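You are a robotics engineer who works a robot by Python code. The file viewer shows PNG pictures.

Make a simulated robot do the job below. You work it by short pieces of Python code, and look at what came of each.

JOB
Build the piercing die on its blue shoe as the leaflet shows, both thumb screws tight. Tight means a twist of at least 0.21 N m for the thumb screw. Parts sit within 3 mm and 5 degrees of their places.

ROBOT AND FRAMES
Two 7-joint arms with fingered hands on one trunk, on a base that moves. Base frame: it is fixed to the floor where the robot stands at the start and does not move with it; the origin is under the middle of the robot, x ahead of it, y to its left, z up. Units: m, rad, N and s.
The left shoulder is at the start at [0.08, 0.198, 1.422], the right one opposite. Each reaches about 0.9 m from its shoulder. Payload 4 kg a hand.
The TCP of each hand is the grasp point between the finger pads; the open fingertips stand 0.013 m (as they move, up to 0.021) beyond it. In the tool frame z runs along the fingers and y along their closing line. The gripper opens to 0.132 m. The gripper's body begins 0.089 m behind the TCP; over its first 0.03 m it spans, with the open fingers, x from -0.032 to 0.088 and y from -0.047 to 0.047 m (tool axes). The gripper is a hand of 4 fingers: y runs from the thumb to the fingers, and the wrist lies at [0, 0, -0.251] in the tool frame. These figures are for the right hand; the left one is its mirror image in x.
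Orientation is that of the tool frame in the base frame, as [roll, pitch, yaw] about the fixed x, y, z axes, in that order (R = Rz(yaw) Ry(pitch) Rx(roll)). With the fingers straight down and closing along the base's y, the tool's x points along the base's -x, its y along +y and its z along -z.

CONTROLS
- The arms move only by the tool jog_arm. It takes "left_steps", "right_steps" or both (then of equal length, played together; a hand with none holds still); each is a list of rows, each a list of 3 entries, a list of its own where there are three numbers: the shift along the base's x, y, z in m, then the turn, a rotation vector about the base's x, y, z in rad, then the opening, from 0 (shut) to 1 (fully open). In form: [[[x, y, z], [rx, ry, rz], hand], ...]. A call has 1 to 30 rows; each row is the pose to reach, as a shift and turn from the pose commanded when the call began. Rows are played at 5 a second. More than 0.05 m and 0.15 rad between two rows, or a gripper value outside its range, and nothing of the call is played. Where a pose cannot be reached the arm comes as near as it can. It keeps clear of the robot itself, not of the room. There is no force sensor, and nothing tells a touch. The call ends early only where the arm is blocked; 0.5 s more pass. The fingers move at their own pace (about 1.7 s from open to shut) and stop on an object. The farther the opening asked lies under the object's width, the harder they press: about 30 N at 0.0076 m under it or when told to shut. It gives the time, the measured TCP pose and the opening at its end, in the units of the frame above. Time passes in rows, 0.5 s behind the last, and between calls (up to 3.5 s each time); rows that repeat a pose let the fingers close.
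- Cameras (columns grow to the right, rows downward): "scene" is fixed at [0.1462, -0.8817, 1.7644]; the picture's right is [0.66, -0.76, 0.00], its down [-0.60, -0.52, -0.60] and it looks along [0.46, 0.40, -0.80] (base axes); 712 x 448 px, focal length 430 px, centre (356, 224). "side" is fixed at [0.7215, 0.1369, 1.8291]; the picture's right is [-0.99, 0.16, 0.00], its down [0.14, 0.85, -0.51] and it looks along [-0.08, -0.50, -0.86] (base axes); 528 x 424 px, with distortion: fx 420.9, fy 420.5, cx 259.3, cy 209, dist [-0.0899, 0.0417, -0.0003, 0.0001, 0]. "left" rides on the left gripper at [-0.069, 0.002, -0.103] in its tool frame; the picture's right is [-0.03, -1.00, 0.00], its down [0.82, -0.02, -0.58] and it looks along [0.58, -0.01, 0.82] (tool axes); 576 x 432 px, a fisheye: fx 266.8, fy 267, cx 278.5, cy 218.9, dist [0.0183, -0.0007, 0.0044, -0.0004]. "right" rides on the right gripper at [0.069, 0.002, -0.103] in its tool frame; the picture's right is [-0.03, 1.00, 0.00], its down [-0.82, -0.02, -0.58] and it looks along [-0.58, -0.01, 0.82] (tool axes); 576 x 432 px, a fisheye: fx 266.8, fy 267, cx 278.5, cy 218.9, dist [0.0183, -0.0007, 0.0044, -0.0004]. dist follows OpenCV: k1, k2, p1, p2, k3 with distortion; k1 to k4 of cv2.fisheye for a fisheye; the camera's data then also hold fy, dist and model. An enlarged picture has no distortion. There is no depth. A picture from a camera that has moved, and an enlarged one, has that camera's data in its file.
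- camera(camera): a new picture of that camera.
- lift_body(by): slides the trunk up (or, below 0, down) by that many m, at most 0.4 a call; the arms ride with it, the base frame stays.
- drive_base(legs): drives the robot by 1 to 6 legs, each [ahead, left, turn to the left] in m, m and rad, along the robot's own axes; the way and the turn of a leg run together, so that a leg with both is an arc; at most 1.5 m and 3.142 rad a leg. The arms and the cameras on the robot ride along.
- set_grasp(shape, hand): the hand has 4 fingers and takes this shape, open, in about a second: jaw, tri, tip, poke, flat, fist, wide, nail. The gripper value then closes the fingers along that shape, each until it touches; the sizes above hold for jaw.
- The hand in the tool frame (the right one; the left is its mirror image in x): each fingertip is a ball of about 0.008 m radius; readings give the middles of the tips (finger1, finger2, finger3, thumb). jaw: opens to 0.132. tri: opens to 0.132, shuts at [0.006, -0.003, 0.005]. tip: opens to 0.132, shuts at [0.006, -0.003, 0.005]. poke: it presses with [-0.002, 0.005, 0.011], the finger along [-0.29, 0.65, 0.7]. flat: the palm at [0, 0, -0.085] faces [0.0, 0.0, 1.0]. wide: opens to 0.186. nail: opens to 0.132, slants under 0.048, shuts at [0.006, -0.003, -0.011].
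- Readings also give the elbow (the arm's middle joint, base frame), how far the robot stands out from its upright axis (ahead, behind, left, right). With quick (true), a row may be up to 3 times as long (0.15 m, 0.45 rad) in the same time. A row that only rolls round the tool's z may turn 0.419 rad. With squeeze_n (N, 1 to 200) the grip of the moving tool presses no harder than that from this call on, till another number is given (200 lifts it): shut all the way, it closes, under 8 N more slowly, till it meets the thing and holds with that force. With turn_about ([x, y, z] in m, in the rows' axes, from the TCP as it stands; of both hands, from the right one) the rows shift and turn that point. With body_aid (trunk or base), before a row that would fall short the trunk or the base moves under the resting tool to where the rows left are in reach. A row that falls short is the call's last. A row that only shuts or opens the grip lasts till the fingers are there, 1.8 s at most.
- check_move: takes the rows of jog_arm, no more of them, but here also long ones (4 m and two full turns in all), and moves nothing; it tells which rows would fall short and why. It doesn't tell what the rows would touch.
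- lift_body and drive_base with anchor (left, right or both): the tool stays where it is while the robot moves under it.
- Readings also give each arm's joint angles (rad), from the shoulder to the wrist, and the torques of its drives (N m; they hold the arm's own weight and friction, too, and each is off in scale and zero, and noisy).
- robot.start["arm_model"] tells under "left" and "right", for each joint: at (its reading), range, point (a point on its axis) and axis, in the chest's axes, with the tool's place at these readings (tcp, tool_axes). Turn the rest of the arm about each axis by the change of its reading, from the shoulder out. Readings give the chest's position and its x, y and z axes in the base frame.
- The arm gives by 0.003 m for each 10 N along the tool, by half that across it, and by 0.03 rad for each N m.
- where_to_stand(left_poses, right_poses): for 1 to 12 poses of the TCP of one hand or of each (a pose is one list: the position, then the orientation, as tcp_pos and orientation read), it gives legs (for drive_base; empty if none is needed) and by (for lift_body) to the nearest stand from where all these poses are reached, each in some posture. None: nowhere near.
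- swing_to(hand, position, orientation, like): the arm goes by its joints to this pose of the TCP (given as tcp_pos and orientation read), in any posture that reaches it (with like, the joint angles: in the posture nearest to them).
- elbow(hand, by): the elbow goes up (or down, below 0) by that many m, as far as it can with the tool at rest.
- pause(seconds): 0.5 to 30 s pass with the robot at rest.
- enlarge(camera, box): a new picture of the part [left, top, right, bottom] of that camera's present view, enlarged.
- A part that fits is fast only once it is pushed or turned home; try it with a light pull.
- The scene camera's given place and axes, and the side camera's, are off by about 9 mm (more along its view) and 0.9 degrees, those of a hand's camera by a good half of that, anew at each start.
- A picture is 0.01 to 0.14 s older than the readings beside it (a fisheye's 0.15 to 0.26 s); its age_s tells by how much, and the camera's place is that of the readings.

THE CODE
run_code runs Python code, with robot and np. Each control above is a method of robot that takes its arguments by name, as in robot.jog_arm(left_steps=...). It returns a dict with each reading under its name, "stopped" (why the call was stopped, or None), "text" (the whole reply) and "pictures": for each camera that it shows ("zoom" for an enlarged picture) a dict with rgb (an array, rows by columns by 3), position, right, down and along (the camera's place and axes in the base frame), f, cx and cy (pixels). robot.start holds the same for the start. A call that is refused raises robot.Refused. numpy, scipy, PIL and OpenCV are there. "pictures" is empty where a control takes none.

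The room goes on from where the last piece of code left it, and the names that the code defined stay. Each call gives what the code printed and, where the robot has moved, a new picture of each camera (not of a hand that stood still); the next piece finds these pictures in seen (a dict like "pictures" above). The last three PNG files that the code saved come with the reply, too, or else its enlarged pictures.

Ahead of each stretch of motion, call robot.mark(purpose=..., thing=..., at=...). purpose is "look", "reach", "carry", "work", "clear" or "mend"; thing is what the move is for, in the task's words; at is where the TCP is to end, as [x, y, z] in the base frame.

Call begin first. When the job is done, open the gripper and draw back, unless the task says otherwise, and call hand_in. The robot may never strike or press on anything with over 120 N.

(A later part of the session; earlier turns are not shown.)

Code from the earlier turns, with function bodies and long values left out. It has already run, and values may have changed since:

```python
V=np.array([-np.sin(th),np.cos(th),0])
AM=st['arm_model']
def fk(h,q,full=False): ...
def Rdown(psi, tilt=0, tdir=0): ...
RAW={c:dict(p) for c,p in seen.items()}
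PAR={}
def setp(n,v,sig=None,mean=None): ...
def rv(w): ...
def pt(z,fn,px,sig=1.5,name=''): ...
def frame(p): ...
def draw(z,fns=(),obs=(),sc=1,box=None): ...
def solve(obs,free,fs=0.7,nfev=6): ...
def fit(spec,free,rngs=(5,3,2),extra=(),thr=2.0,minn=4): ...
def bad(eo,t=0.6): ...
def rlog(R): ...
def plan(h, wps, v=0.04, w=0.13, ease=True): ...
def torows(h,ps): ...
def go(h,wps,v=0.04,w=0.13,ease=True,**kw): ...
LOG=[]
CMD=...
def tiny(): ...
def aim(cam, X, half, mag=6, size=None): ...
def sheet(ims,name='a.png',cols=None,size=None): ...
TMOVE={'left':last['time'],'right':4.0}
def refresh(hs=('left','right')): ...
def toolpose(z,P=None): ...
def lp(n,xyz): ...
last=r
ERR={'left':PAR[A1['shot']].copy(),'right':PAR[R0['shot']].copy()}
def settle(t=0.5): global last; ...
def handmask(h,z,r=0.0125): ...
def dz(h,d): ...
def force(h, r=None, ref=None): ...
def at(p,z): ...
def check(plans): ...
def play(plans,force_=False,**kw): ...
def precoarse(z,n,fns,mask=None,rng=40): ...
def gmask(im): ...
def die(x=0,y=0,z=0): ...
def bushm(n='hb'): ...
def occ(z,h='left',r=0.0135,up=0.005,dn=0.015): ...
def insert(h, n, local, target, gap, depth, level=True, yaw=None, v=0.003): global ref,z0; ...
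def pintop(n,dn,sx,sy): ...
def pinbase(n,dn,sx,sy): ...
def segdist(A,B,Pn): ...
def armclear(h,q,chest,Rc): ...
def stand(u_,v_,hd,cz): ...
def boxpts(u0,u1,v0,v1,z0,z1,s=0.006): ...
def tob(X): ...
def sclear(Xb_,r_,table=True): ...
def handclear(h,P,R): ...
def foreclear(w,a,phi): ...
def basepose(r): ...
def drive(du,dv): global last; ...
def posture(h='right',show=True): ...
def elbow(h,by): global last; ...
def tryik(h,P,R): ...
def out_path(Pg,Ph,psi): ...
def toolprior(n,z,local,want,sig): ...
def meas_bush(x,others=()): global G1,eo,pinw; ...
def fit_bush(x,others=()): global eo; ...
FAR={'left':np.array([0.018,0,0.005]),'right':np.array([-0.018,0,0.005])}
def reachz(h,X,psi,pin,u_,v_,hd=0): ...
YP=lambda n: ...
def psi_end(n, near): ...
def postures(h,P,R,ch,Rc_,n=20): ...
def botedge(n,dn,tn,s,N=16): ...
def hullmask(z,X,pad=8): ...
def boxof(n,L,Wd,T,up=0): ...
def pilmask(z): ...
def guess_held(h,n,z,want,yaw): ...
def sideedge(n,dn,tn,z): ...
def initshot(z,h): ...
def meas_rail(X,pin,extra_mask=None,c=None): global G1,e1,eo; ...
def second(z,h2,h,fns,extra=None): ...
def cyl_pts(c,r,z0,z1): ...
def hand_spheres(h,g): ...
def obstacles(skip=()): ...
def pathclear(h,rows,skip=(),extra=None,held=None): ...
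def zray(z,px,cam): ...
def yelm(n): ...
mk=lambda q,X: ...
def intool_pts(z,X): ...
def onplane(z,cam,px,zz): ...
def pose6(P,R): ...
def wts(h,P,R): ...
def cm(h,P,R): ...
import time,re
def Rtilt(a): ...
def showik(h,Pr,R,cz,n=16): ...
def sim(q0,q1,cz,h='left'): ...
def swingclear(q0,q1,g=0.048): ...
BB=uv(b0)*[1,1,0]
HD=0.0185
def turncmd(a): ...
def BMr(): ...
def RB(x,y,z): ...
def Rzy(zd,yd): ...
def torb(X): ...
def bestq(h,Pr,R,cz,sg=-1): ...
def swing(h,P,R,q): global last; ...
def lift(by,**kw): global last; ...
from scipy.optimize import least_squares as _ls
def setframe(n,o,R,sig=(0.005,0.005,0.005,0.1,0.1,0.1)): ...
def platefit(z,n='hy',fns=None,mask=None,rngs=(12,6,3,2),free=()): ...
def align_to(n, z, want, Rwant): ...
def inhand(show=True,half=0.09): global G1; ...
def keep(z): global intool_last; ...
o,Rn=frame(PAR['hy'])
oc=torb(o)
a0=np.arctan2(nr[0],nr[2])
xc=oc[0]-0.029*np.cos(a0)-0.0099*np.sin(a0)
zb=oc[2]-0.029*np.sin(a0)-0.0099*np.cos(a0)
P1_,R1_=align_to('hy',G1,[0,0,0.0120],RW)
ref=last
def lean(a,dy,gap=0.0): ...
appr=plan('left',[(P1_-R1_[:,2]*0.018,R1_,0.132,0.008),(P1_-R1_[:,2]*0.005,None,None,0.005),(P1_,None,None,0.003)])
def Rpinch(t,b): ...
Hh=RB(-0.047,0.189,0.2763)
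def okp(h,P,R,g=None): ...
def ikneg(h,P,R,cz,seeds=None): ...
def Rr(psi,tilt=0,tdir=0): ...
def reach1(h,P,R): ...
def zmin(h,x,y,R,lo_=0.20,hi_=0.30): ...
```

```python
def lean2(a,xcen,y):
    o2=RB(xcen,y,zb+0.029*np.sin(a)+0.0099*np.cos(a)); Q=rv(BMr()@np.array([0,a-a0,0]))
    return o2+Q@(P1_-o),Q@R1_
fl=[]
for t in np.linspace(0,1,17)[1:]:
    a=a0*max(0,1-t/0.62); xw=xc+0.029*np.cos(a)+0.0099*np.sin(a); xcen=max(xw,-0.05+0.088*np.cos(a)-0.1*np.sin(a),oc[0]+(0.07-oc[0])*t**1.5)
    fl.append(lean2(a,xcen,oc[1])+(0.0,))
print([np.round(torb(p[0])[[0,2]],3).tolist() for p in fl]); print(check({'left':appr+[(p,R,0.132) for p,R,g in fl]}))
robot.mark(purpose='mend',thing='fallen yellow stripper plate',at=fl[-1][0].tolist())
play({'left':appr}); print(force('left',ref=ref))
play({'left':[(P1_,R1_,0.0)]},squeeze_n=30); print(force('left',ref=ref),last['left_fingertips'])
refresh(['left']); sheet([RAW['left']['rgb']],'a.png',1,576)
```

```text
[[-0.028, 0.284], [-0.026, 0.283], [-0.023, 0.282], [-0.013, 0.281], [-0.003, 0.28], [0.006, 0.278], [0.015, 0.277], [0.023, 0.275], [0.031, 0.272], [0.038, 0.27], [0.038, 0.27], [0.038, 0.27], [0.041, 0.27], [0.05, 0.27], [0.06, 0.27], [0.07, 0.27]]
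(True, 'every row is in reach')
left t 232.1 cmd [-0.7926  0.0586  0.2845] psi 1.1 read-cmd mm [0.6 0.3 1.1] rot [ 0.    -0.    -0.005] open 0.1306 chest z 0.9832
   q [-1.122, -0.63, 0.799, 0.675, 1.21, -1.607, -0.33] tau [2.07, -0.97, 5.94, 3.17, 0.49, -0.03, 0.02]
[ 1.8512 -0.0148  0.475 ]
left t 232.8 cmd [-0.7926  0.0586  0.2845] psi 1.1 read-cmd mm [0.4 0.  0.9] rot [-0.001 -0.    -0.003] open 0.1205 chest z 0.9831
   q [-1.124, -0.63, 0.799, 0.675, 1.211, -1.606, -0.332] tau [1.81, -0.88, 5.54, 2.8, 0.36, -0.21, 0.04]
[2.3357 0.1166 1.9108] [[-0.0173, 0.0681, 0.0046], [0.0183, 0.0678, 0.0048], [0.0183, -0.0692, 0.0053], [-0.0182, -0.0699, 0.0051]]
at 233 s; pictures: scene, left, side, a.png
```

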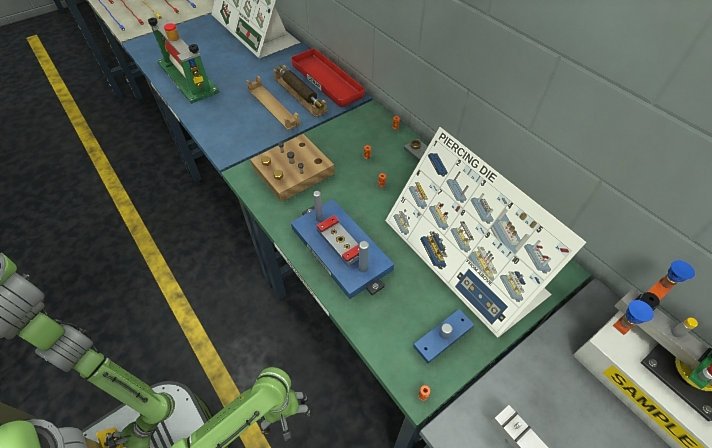

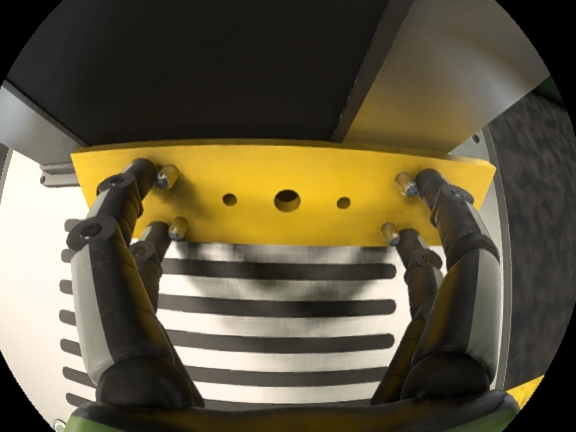

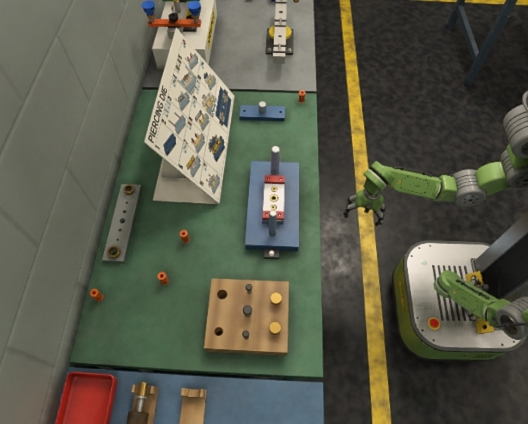

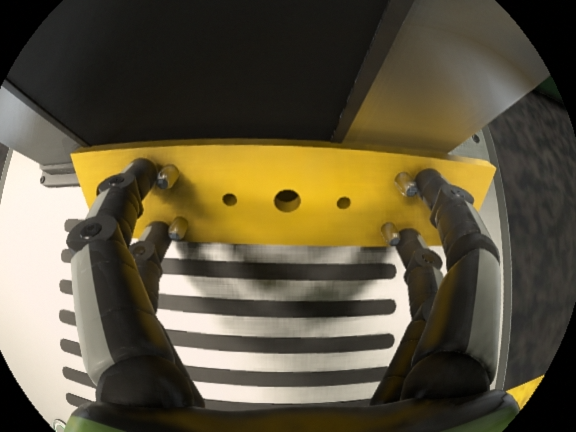

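```python
fl=[]
for t in np.linspace(0,1,17)[1:]:
    a=a0*max(0,1-t/0.75); xw=xc+0.029*np.cos(a)+0.0099*np.sin(a); xcen=max(xw,-0.05+0.088*np.cos(a)-0.1*np.sin(a),oc[0]+(0.075-oc[0])*t**1.25)
    fl.append(lean2(a,xcen,oc[1])+(0.0,))
play({'left':[(P1_,R1_,0.0)]*2+fl}); print(force('left',ref=ref),last['left_fingertips'])
settle(); refresh(['left']); G3=aim('side',RB(0.03,0.04,0.26),0.17,mag=4); sheet([RAW['left']['rgb'],G3],'a.png',2,600)
```

```text
left t 236.8 cmd [-0.6885  0.0606  0.2703] psi 1.1 read-cmd mm [0.6 0.9 2. ] rot [-0.002  0.009 -0.001] open 0.0002 chest z 0.9832
   q [-1.592, -0.923, 0.979, 0.953, 0.33, -1.18, 0.342] tau [2.12, -2.46, 6.63, 4.62, -0.26, 0.17, 0.01]
[ -0.2889  -4.9631 -11.9651] [[-0.0185, 0.0041, 0.0049], [0.0184, 0.0046, 0.0052], [0.018, -0.0041, 0.0047], [-0.0192, -0.0055, 0.0041]]
at 237 s; pictures: scene, left, side, a.png
```

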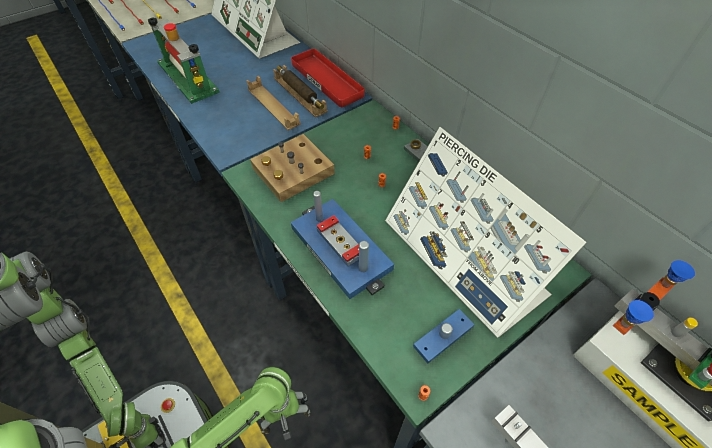

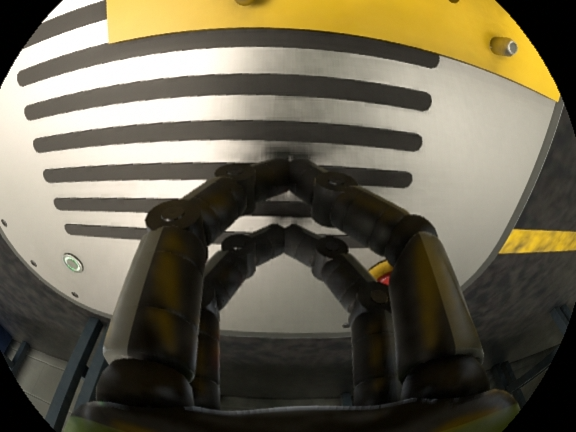

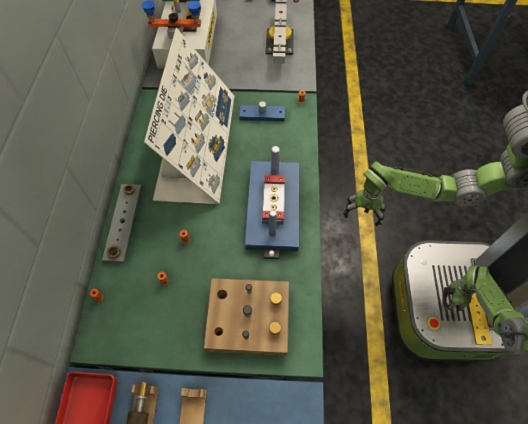

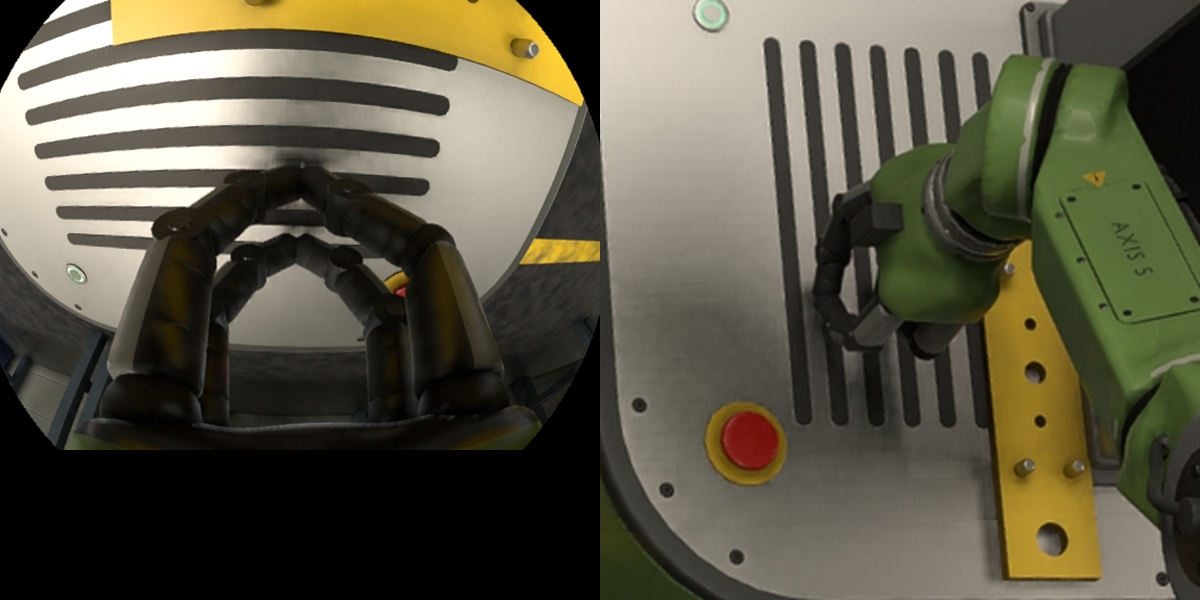

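```python
xl=BMr()@[0,1,0]; zl=np.array([0,0,1.]); setframe('hy',RB(-0.026,0.092,0.2583),np.stack([xl,np.cross(zl,xl),zl],1),(0.01,0.01,0.003,0.1,1e-4,1e-4))
G3=aim('side',RB(-0.02,0.10,0.26),0.14,mag=6); ym=yelm('hy'); fns=[ym[i] for i in(0,1,2,4,6,7,8)]
mk=lambda q,X:np.array([torb(x)[1]>0.07 for x in X])
precoarse(G3,'hy',fns,mk,rng=40); e3,sd=fit([(G3,fns,mk)],['hy'],(8,4,2)); o,Rn=frame(PAR['hy']); print(torb(o),BMr().T@Rn[:,0])
G1=aim('left',RB(0.0,0.03,0.26),0.09,mag=3); initshot(G1,'left')
sheet([draw(G3,ym,e3),draw(G1,ym)],'a.png',2,800)
```

```text
[-0.0355  0.084   0.257 ] [0.0078 1.     0.    ]
at 237 s; pictures: a.png
```

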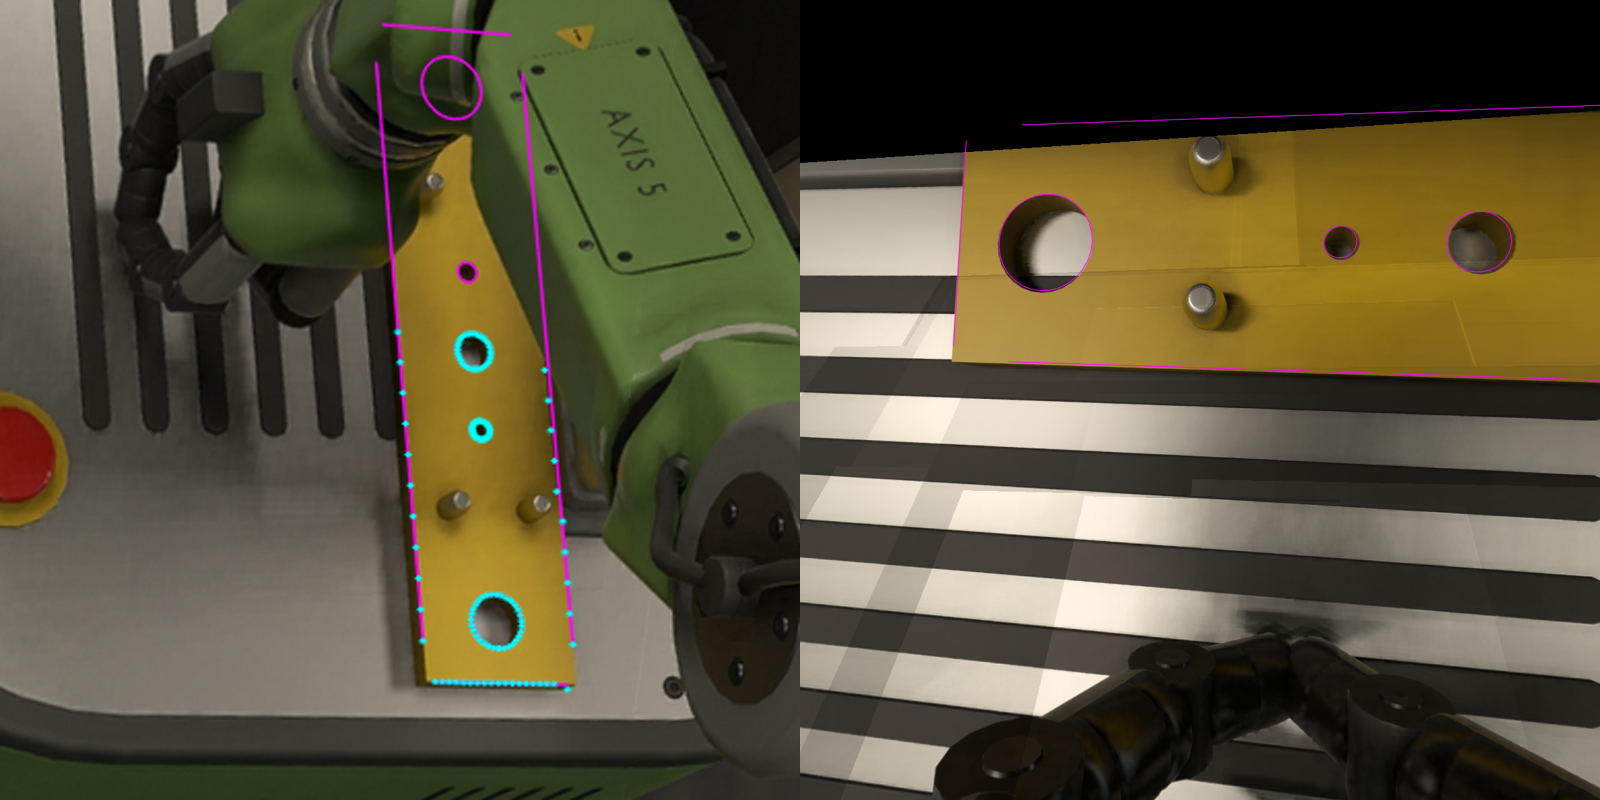

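```python
TIP=np.array([0.002,0.005,0.011])
o,Rn=frame(PAR['hy']); Hb=o+Rn@[-0.0981,0,0]; print(torb(Hb))
Rk=Rtilt(38); Pk=Hb+[0,0,0.035]+BMr()@[0.012,0,0]-Rk@TIP
robot.mark(purpose='mend',thing='fallen yellow stripper plate',at=Pk.tolist())
go('left',[(dz('left',0.02),None,None,0.02),(Pk,Rk,0.02)])
def shape(h,s):
    global last
    r=robot.set_grasp(shape=s,hand=h); last=r; TMOVE[h]=r['time']; CMD[h]=CMD[h][:2]+(0.132,); print(r['stopped'],r[h+'_opening'],r[h+'_fingertips']); LOG.append((r['time'],dict(CMD),{k:v for k,v in r.items() if k!='pictures'}))
shape('left','poke'); settle(); print(last['left_opening'],last['left_fingertips'])
refresh(['left']); G1=aim('left',Hb+0.03*V,0.08,mag=4); initshot(G1,'left'); sheet([draw(G1,ym)],'a.png',1,800)
```

```text
[-0.0363 -0.0141  0.257 ]
left t 239.3 cmd [-0.7815  0.0033  0.3019] psi 1.1 read-cmd mm [-1.4 -2.1  2.2] rot [-0.001 -0.002  0.001] open 0.0189 chest z 0.9832
   q [-1.318, -0.646, 0.929, 0.716, 1.11, -1.51, -0.112] tau [2.78, 0.43, 7.58, 4.0, 0.46, -0.06, -0.03]
None 0.0002 [[-0.0179, 0.0099, -0.0316], [0.0183, 0.0096, -0.0301], [0.0177, -0.0088, -0.0305], [-0.0006, 0.003, 0.0057]]
0.0002 [[-0.018, 0.0116, -0.033], [0.0179, 0.0116, -0.0333], [0.018, -0.0107, -0.0334], [-0.0007, -0.0003, 0.0047]]
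at 241 s; pictures: scene, left, side, a.png
```

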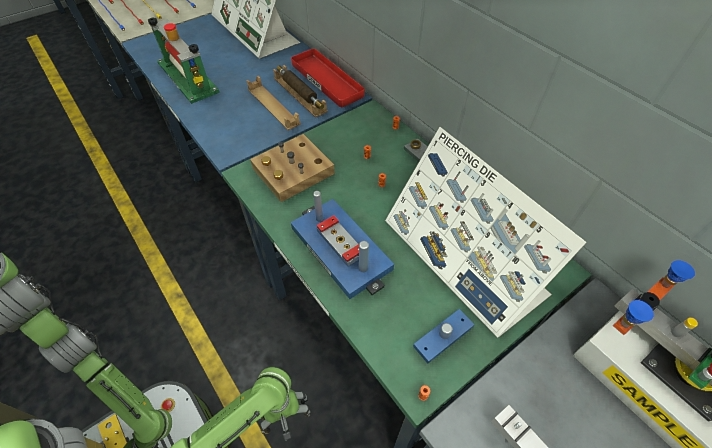

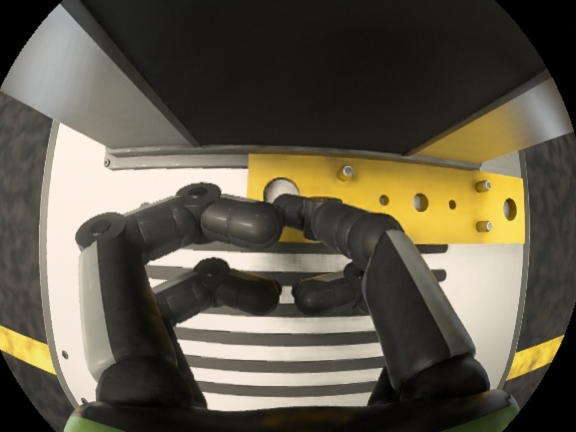

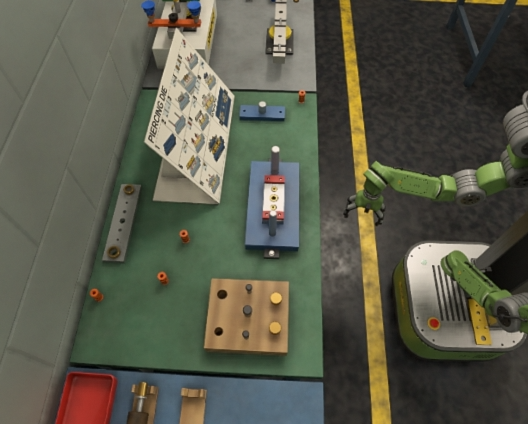

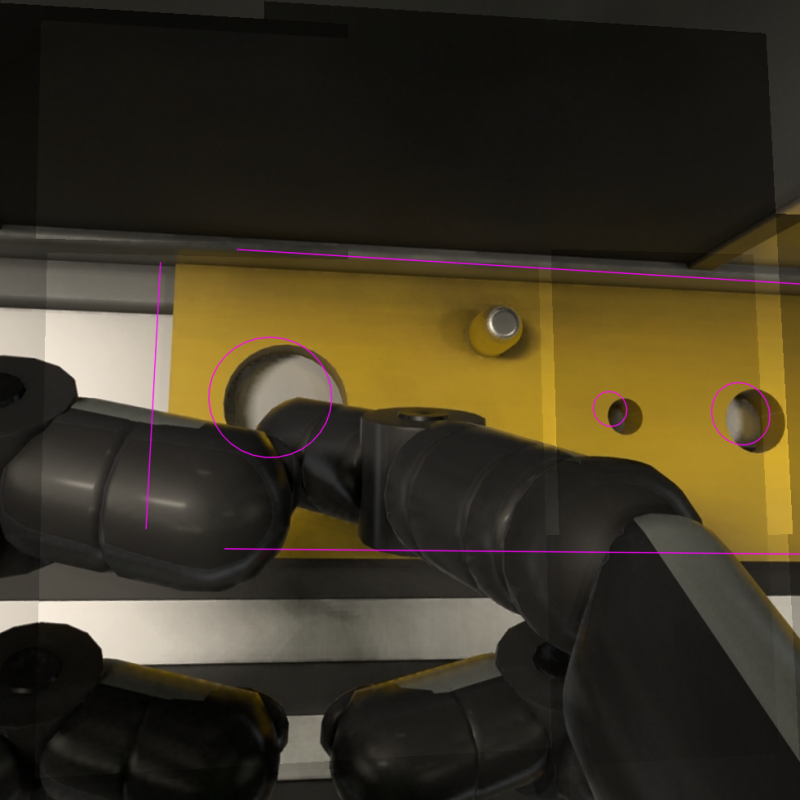

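```python
setp('hy',PAR['hy'].copy(),[0.01,0.01,0.003,0.05,0.01,0.01])
sc_=G1['rgb'].shape[0]/800
mk=lambda q,X:np.array([(b<385*sc_) or (a>600*sc_ and b<450*sc_) or (a>720*sc_) for a,b in q])
fns=[ym[i] for i in(0,2,3,5,6,8)]+YP('hy')
precoarse(G1,'hy',fns,mk,rng=40); e,sd=fit([(G1,fns,mk)],['hy'],(8,4,2)); o,Rn=frame(PAR['hy']); Hb=o+Rn@[-0.0981,0,0]; print(torb(o),torb(Hb),PAR['hy'][3:],bad(e))
BALL=np.array([-0.0005,0,0.005]); p,R=toolpose(G1); Pin=CMD['left'][0]+(Hb+[0,0,0.002]-(p+R@BALL)); print(torb(Pin))
def dragrows(x1):
    out=[]
    for t in np.linspace(0,1,30)[1:]:
        s=t*t*(3-2*t)*0.5+0.5*t; R=Rtilt(38-20*min(1,s*2)); X=Pin+Rk@BALL+BMr()@[(x1-torb(Hb)[0])*s,0.014*s,0]; out.append((X-R@BALL,R,0.132))
    return out
dn=plan('left',[(Pin+[0,0,0.016],None,None,0.01),(Pin,None,None,0.004)]); print(check({'left':dn+dragrows(0.30)}))
sheet([draw(G1,ym+YP('hy'),e)],'a.png',1,700)
```

```text
[-0.034   0.087   0.2577] [-0.0347 -0.0111  0.2576] [1.5814 0.0005 0.0029] [('left5', 0.8), ('left8', 0.7)]
[-0.0313 -0.0111  0.2633]
(False, "left hand would fall short: row 7, 8, 9, 10, 11, 12, 13, 14, 15, 17, 18, 19, 20, 21, 22, 23, 24, 26, 27, 28, 29, 30 (row 7: the arm would meet the robot's body; short by 0.004 m and 0.0 rad; another posture of the arm reaches the last pose; with body_aid the robot looks for a place from which the rows are in reach)")
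at 241 s; pictures: scene, side, a.png
```

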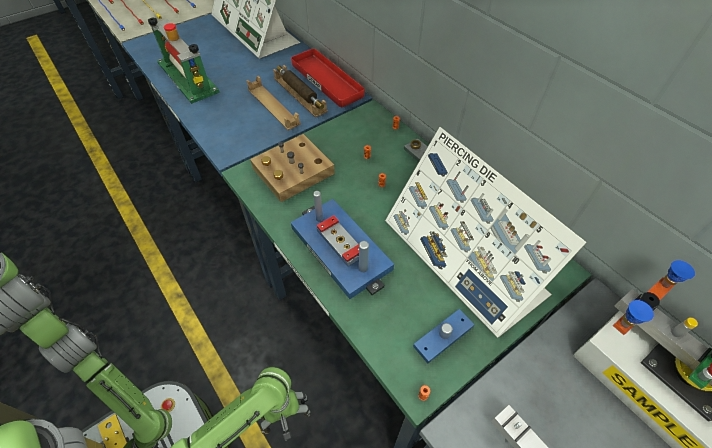

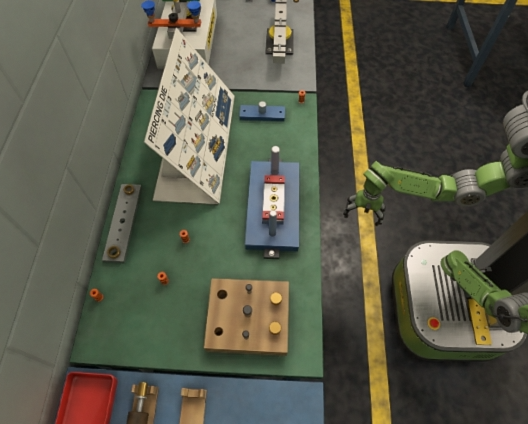

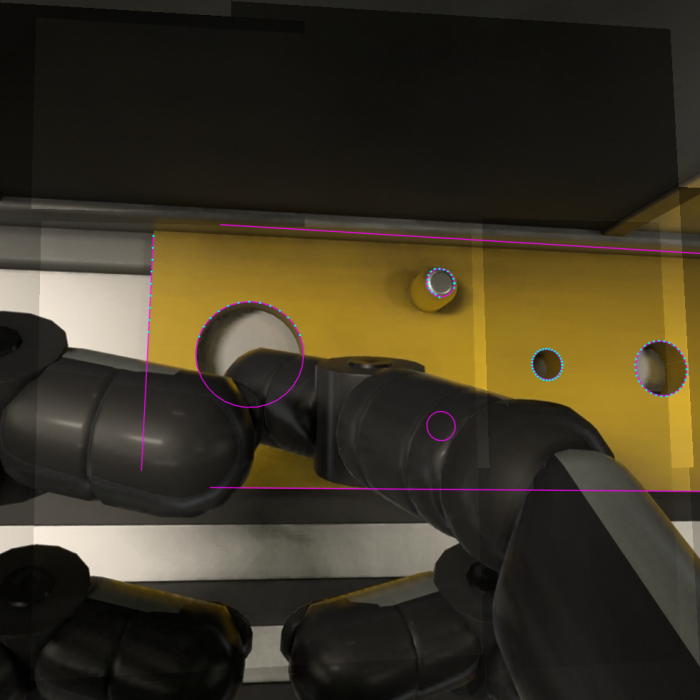

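```python
o,Rn=frame(PAR['hy']); pinF=o+Rn@[-0.058,-0.0155,0]; print(torb(pinF))
ERR['right']=np.zeros(6); VR=FAR['right']
def hookpose(Xpin,psi,tilt,back=0.008,hgt=0.009):
    R=Rr(psi,tilt,psi+180); d=BMr()@[np.cos(np.radians(psi)),np.sin(np.radians(psi)),0]
    return np.array(Xpin)-back*d+[0,0,hgt]-R@VR,R
Ph_,Rh_=hookpose(pinF,0,5,0.0125)
Lw=(RB(0.15,0.24,0.37),Rtilt(40))
pl=plan('left',[(RB(0.02,0.03,0.33),Rtilt(40),0.132),Lw+(0.132,)]); print(check({'left':pl}))
pr=plan('right',[(RB(0.28,-0.08,0.40),Rr(320),0.003),(RB(0.06,0.02,0.33),Rr(0,5,180),None),(Ph_+[0,0,0.025],Rh_,None,0.02)])
for z in(0.025,0.01,0.0): print(z,okp('right',Ph_+[0,0,z],Rh_))
tiny()
```

```text
[-0.0189  0.0289  0.2576]
(True, 'every row is in reach')
0.025 None
0.01 None
0.0 None
at 241 s; pictures: scene, side, t.png
```

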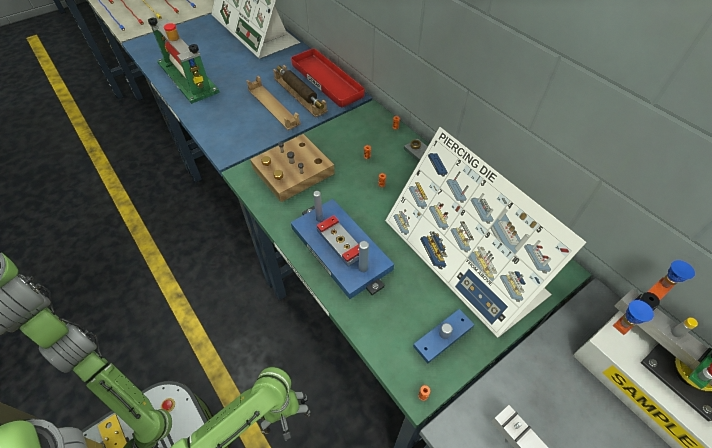

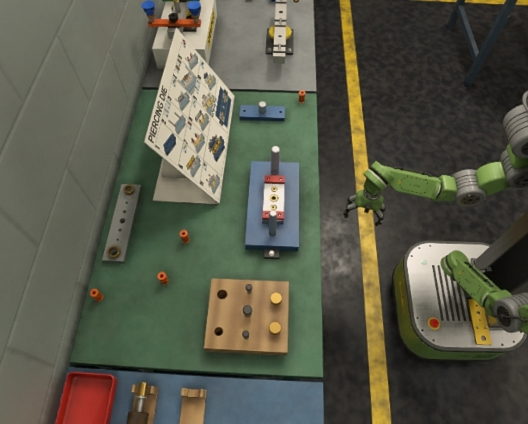

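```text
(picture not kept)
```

```python
def hookpose(Xpin,psi,tilt,back=0.008,hgt=0.0095,lean=0):
    R=rv(BMr()@[-np.radians(lean),0,0])@Rr(psi,tilt,psi+180); d=BMr()@[np.cos(np.radians(psi)),np.sin(np.radians(psi)),0]
    return np.array(Xpin)-back*d+[0,0,hgt]-R@VR,R
for tl,ln in((5,0),(6,2)):
    Ph_,Rh_=hookpose(pinF,0,tl,0.0135,0.010,ln); print('wrist',torb(Ph_-0.251*Rh_[:,2]))
    pr=[CMD['right']]*3+plan('right',[(RB(0.28,-0.08,0.40),Rr(320),0.003),(RB(0.06,0.02,0.33),Rr(0,5,180),None),(Ph_+[0,0,0.025],Rh_,None,0.02),(Ph_,None,None,0.01)])
    print(len(pr),check({'left':pl,'right':pr}))
tiny()
```

```text
wrist [0.0078 0.0289 0.5211]
26 (False, 'right hand would fall short: row 23, 24, 25, 26 (row 23: joint 1 at its end (1 is at the shoulder); short by 0.007 m and 0.0 rad; no clear posture reaches the last pose from here; it does with the base 0.0 m ahead and -0.1 to the left; with body_aid the robot looks for a place from which the rows are in reach)')
wrist [0.0122 0.0377 0.5202]
26 (True, 'every row is in reach')
at 241 s; pictures: scene, side, t.png
```

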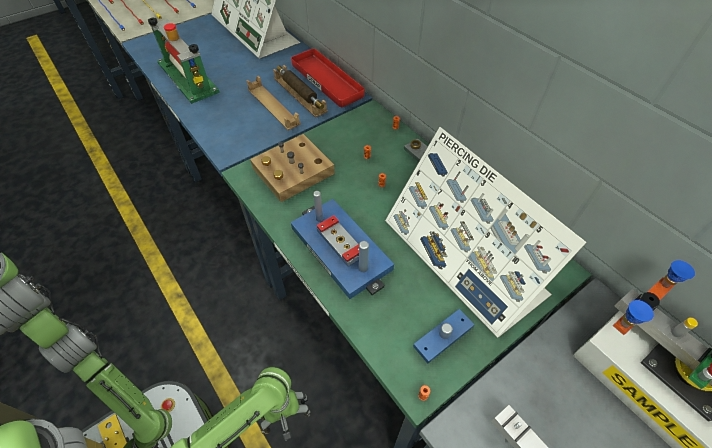

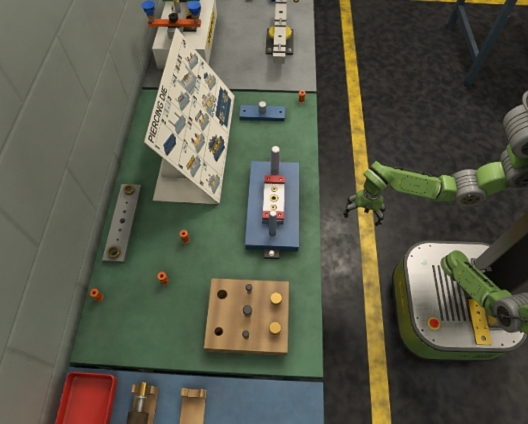

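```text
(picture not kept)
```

```python
p,R=toolpose(G1); off=CMD['left'][0]-p; B_=BMr()
b0_=pinF+B_@[-0.0145,-0.0015,0.0088]; cmdball=lambda X,R=Rk: X+off-R@BALL
rows=plan('left',[(cmdball(b0_+[0,0,0.018]),None,None,0.012),(cmdball(b0_),None,None,0.004),(cmdball(b0_+B_@[0.028,0.006,0]),None,None,0.005),(cmdball(b0_+B_@[0.027,0.006,0.012]),None,None,0.01),(cmdball(b0_+B_@[0.04,0.006,0.04]),None,None,0.02)])
print(len(rows),check({'left':rows}))
robot.mark(purpose='mend',thing='fallen yellow stripper plate',at=rows[-1][0].tolist())
play({'left':rows}); shape('left','jaw')
settle(); refresh(['left']); G1=aim('left',RB(-0.02,0.05,0.258),0.11,mag=4); initshot(G1,'left'); sheet([draw(G1,ym)],'a.png',1,800)
```

```text
18 (True, 'every row is in reach')
left t 245.6 cmd [-0.7532  0.0463  0.31  ] psi 1.1 read-cmd mm [1.3 0.3 1.5] rot [ 0.002 -0.003 -0.001] open 0.0002 chest z 0.9832
   q [-1.1, -0.78, 0.979, 0.792, 1.082, -1.641, -0.213] tau [2.59, -0.96, 6.7, 3.98, 0.32, -0.07, -0.02]
None 0.1304 [[-0.0172, 0.0721, 0.0063], [0.0183, 0.0731, 0.0065], [0.0174, -0.0721, 0.0062], [-0.0163, -0.072, 0.0056]]
at 247 s; pictures: scene, left, side, a.png
```

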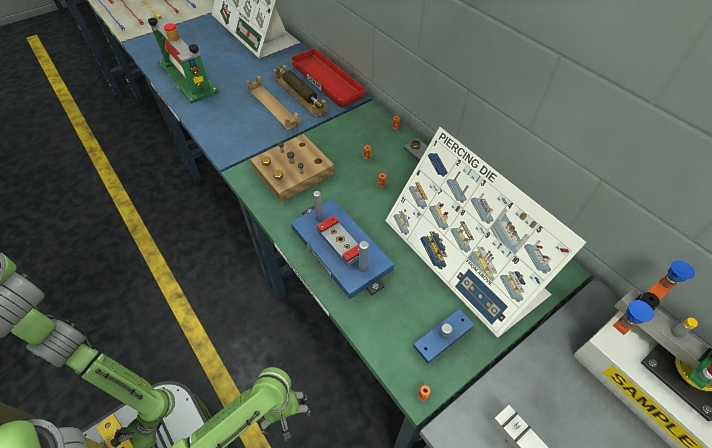

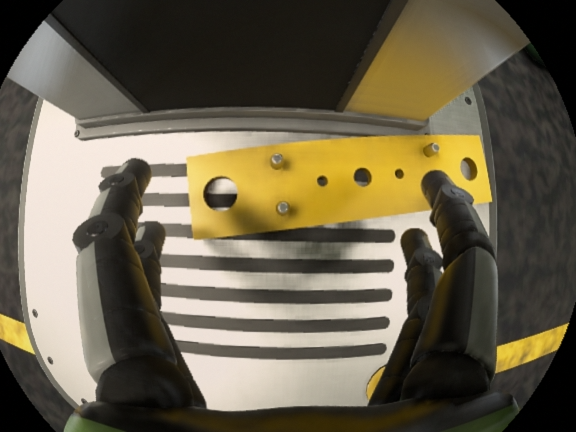

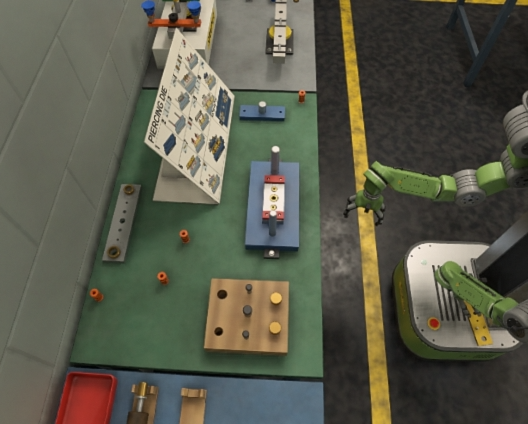

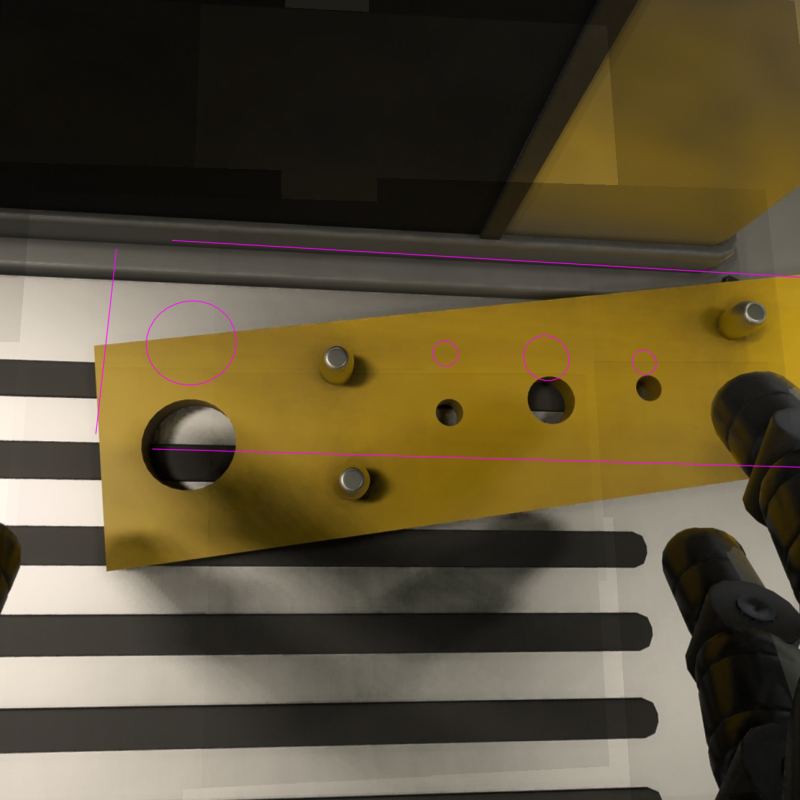

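```python
sc_=G1['rgb'].shape[0]/800
setp('hy',np.r_[PAR['hy'][:4],0,0],[0.03,0.03,0.002,0.3,0.005,0.005])
solve([pt(G1,lp('hy',l),np.array(a)*sc_,1.0) for l,a in(([-0.0981,0,0],(188,445)),([0,0,0],(551,399)),([0.058,0.0155,0.012],(755,313)),([-0.058,-0.0155,0.012],(351,481)))],['hy'])
e,sd=fit([(G1,ym+YP('hy'),handmask('left',G1))],['hy'],(6,4,2)); o,Rn=frame(PAR['hy']); pinF=o+Rn@[-0.058,-0.0155,0]
oc=torb(o); ax=BMr().T@Rn[:,0]; yaw0=np.arctan2(ax[1],ax[0]); print(oc,np.degrees(yaw0),torb(pinF),bad(e))
def pullsim(path,c=0.075):
    cen=oc[:2].copy(); yw=yaw0; out=[]; l=np.array([-0.058,-0.0155])
    R2=lambda a:np.array([[np.cos(a),-np.sin(a)],[np.sin(a),np.cos(a)]])
    for P in path:
        for k in range(3):
            r=R2(yw)@l; dv=P-(cen+r); rp=np.array([-r[1],r[0]]); F=np.linalg.solve(np.eye(2)+np.outer(rp,rp)/c**2,dv)
            if k==0: Fd=np.degrees(np.arctan2(F[1],F[0]))
            cen=cen+F; yw+=rp@F/c**2
        dist=lambda b:np.linalg.norm(np.maximum(np.abs(R2(yw).T@(np.array(b)-cen))-[0.12,0.029],0))
        out.append((*P,*cen,np.degrees(yw)-90,Fd,dist((0.141,0.125)),dist((0.141,-0.126))))
    return np.array(out)
p0=torb(pinF)[:2]; ctrl=np.array([p0,[0.09,-0.005],[0.18,-0.02],[0.275,0.01]])
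tt=np.linspace(0,1,41)[1:,None]; path=(1-tt)**3*ctrl[0]+3*(1-tt)**2*tt*ctrl[1]+3*(1-tt)*tt**2*ctrl[2]+tt**3*ctrl[3]
for c in(0.06,0.09): print(np.round(pullsim(path,c)[::4],3)); print(np.round(pullsim(path,c)[-1],3))
```

```text
[-0.0214  0.0874  0.2591] 98.47634324873447 [0.0024 0.0323 0.2589] [('left8', 0.8), ('left11', 1.5)]
[[  0.009   0.03   -0.017   0.084  10.831 -40.963   0.134   0.145]
 [  0.035   0.019   0.001   0.069  19.472 -36.536   0.121   0.117]
 [  0.062   0.011   0.022   0.055  27.045 -31.836   0.109   0.096]
 [  0.089   0.004   0.044   0.043  33.788 -27.058   0.097   0.075]
 [  0.116  -0.001   0.066   0.033  39.926 -22.253   0.087   0.052]
 [  0.143  -0.005   0.09    0.025  45.651 -17.415   0.078   0.048]
 [  0.17   -0.006   0.115   0.018  51.121 -12.527   0.07    0.067]
 [  0.198  -0.005   0.141   0.014  56.46   -7.577   0.064   0.088]
 [  0.226  -0.002   0.167   0.012  61.756  -2.573   0.058   0.105]
 [  0.254   0.004   0.194   0.012  67.072   2.465   0.054   0.119]]
[ 0.275  0.01   0.215  0.014 71.09   6.247  0.052  0.128]
[[  0.009   0.03   -0.016   0.084   9.926 -32.997   0.133   0.145]
 [  0.035   0.019   0.005   0.071  15.48  -29.933   0.116   0.117]
 [  0.062   0.011   0.027   0.06   20.705 -26.529   0.101   0.095]
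 [  0.089   0.004   0.05    0.049  25.681 -22.823   0.086   0.078]
 [  0.116  -0.001   0.073   0.041  30.486 -18.839   0.073   0.058]
 [  0.143  -0.005   0.097   0.034  35.192 -14.6     0.06    0.045]
 [  0.17   -0.006   0.121   0.029  39.867 -10.136   0.048   0.056]
 [  0.198  -0.005   0.146   0.025  44.568  -5.489   0.037   0.081]
 [  0.226  -0.002   0.171   0.024  49.344  -0.715   0.028   0.105]
 [  0.254   0.004   0.198   0.025  54.232   4.12    0.019   0.127]]
[ 0.275  0.01   0.218  0.028 57.988  7.745  0.013  0.142]
at 247 s; pictures: none, as the robot has not moved
```

```python
VL=FAR['left']
def hookpose(Xpin,psi,tilt,back=0.008,hgt=0.009):
    R=Rr(psi,tilt,psi+180); d=BMr()@[np.cos(np.radians(psi)),np.sin(np.radians(psi)),0]
    return np.array(Xpin)-back*d+[0,0,hgt]-R@VL,R
p,R=toolpose(G1); off=CMD['left'][0]-p
Ph_,Rh_=hookpose(pinF,-8,35,0.0135); Ph_=Ph_+off
rows=plan('left',[(Ph_+[0,0,0.03]+BMr()@[0.005,0,0],Rh_,0.004),(Ph_+[0,0,0.016],None,None,0.005)]); rows=[(p,R,0.004) for p,R,g in rows]
print(len(rows),check({'left':rows+[(Ph_,Rh_,0.004)]}))
robot.mark(purpose='mend',thing='fallen yellow stripper plate',at=Ph_.tolist())
play({'left':rows+[rows[-1]]*2}); settle(); print(last['left_fingertips'])
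refresh(['left']); G1=aim('left',pinF+0.02*V,0.09,mag=4); initshot(G1,'left'); sheet([draw(G1,ym+YP('hy'))],'a.png',1,800)
```

```text
9 (True, 'every row is in reach')
left t 249.7 cmd [-0.786   0.0482  0.2983] psi 353.1 read-cmd mm [-0.4  0.2  0.2] rot [ 0.001 -0.     0.003] open 0.073 chest z 0.9832
   q [-1.353, -0.757, 0.951, 0.791, 1.04, -1.524, -0.171] tau [2.32, -1.12, 6.96, 4.08, 0.33, -0.01, 0.01]
[[-0.0182, 0.0361, 0.0058], [0.018, 0.0339, 0.0051], [0.0178, -0.0326, 0.0052], [-0.0177, -0.0378, 0.0047]]
at 252 s; pictures: scene, left, side, a.png
```

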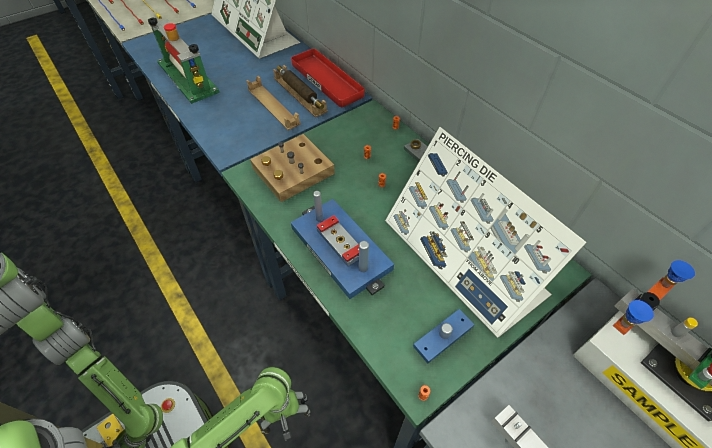

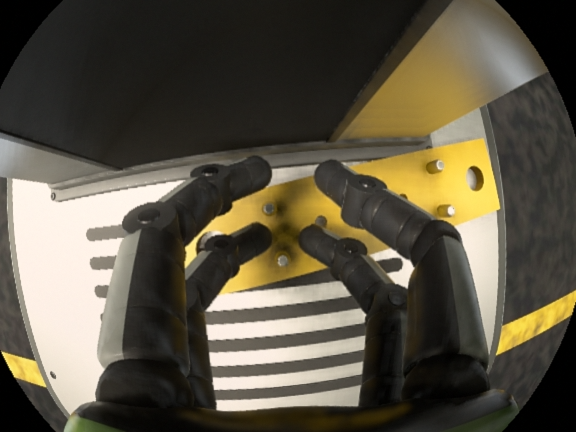

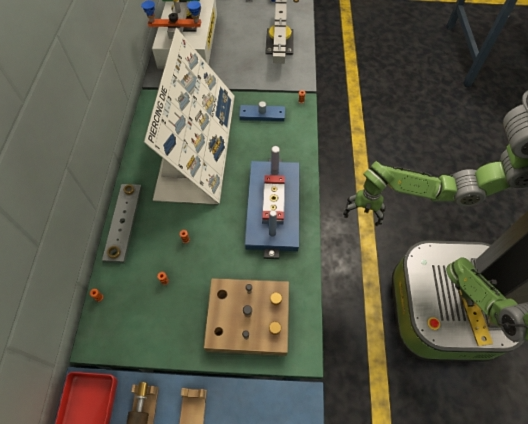

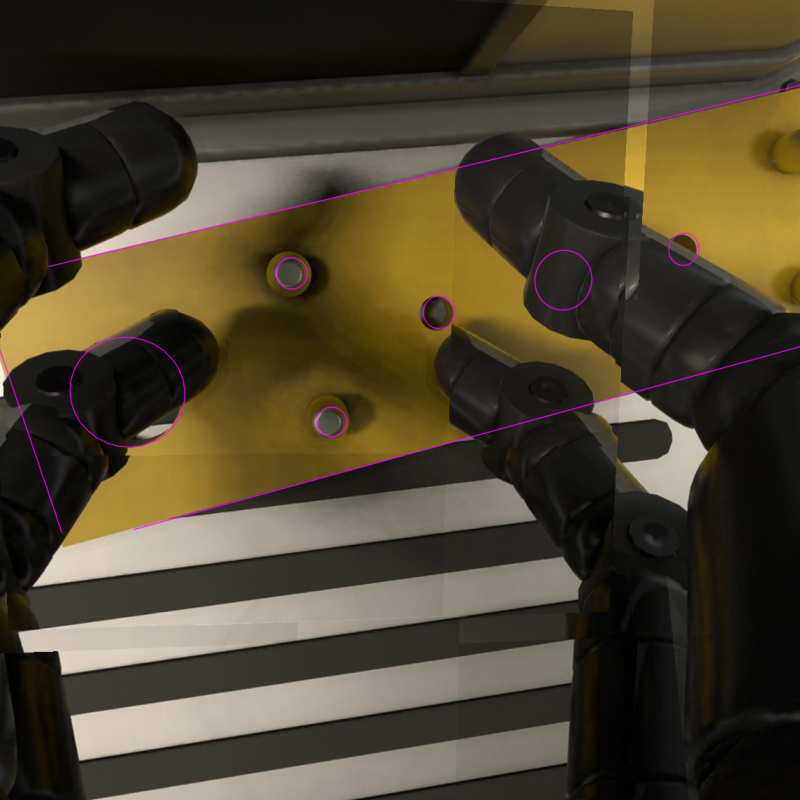

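```python
settle(1.5); print(last['left_opening'],last['left_fingertips'],[l for l in last['text'].split('\n') if l.split(':')[0] not in last])
```

```text
0.0032 [[-0.0175, 0.0103, 0.0053], [0.0182, 0.0101, 0.0047], [0.0179, -0.0101, 0.005], [-0.0178, -0.0102, 0.0052]] []
at 253 s; pictures: scene, left, side
```

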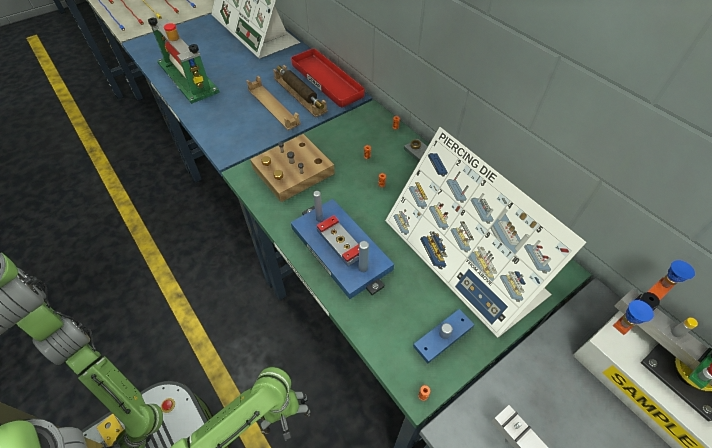

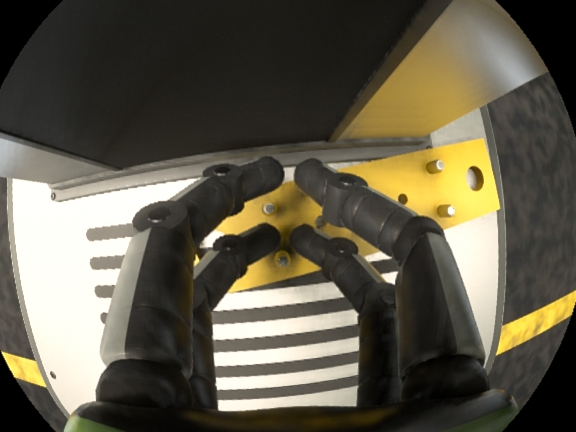

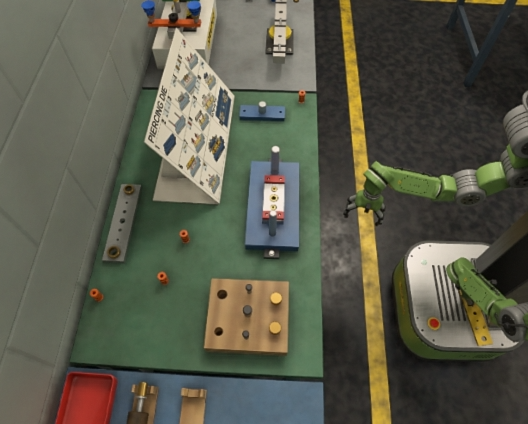

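```python
g=0.0008
ctrl=np.array([p0,[0.05,0.012],[0.10,-0.008],[0.15,-0.018]]); bez=lambda c,t:(1-t)**3*c[0]+3*(1-t)**2*t*c[1]+3*(1-t)*t**2*c[2]+t**3*c[3]
zp=torb(pinF)[2]; rows=[(Ph_+[0,0,z],Rh_,g) for z in(0.013,0.009,0.005,0.002,0)]
for t in np.linspace(0,1,19)[1:]:
    s=0.4*t+0.6*t*t*(3-2*t); P=bez(ctrl,s); X,R=hookpose(RB(P[0],P[1],zp),-8+16*s,35-12*s,0.0135-0.0065*min(1,t*6)); rows.append((X+off,R,g))
robot.mark(purpose='mend',thing='fallen yellow stripper plate',at=rows[-1][0].tolist())
play({'left':rows},squeeze_n=15); print(last['left_fingertips'])
settle(); refresh(); G3=aim('side',RB(0.10,0.02,0.26),0.2,mag=4); G4=aim('right',RB(0.10,0.02,0.26),0.16,mag=4); sheet([G3,G4],'a.png',2,700)
```

```text
left t 258.3 cmd [-0.6337 -0.0059  0.2796] psi 9.1 read-cmd mm [-0.1  1.1  1.9] rot [ 0.004 -0.002 -0.005] open 0.0001 chest z 0.9832
   q [-0.955, -0.543, 0.892, 0.707, 0.808, -1.515, -0.185] tau [2.59, 2.04, 7.82, 4.14, -0.03, 0.18, 0.0]
[[-0.0177, 0.0065, 0.0041], [0.018, 0.0048, 0.0046], [0.0178, -0.0052, 0.0049], [-0.0182, -0.0046, 0.0051]]
at 259 s; pictures: scene, left, side, a.png
```

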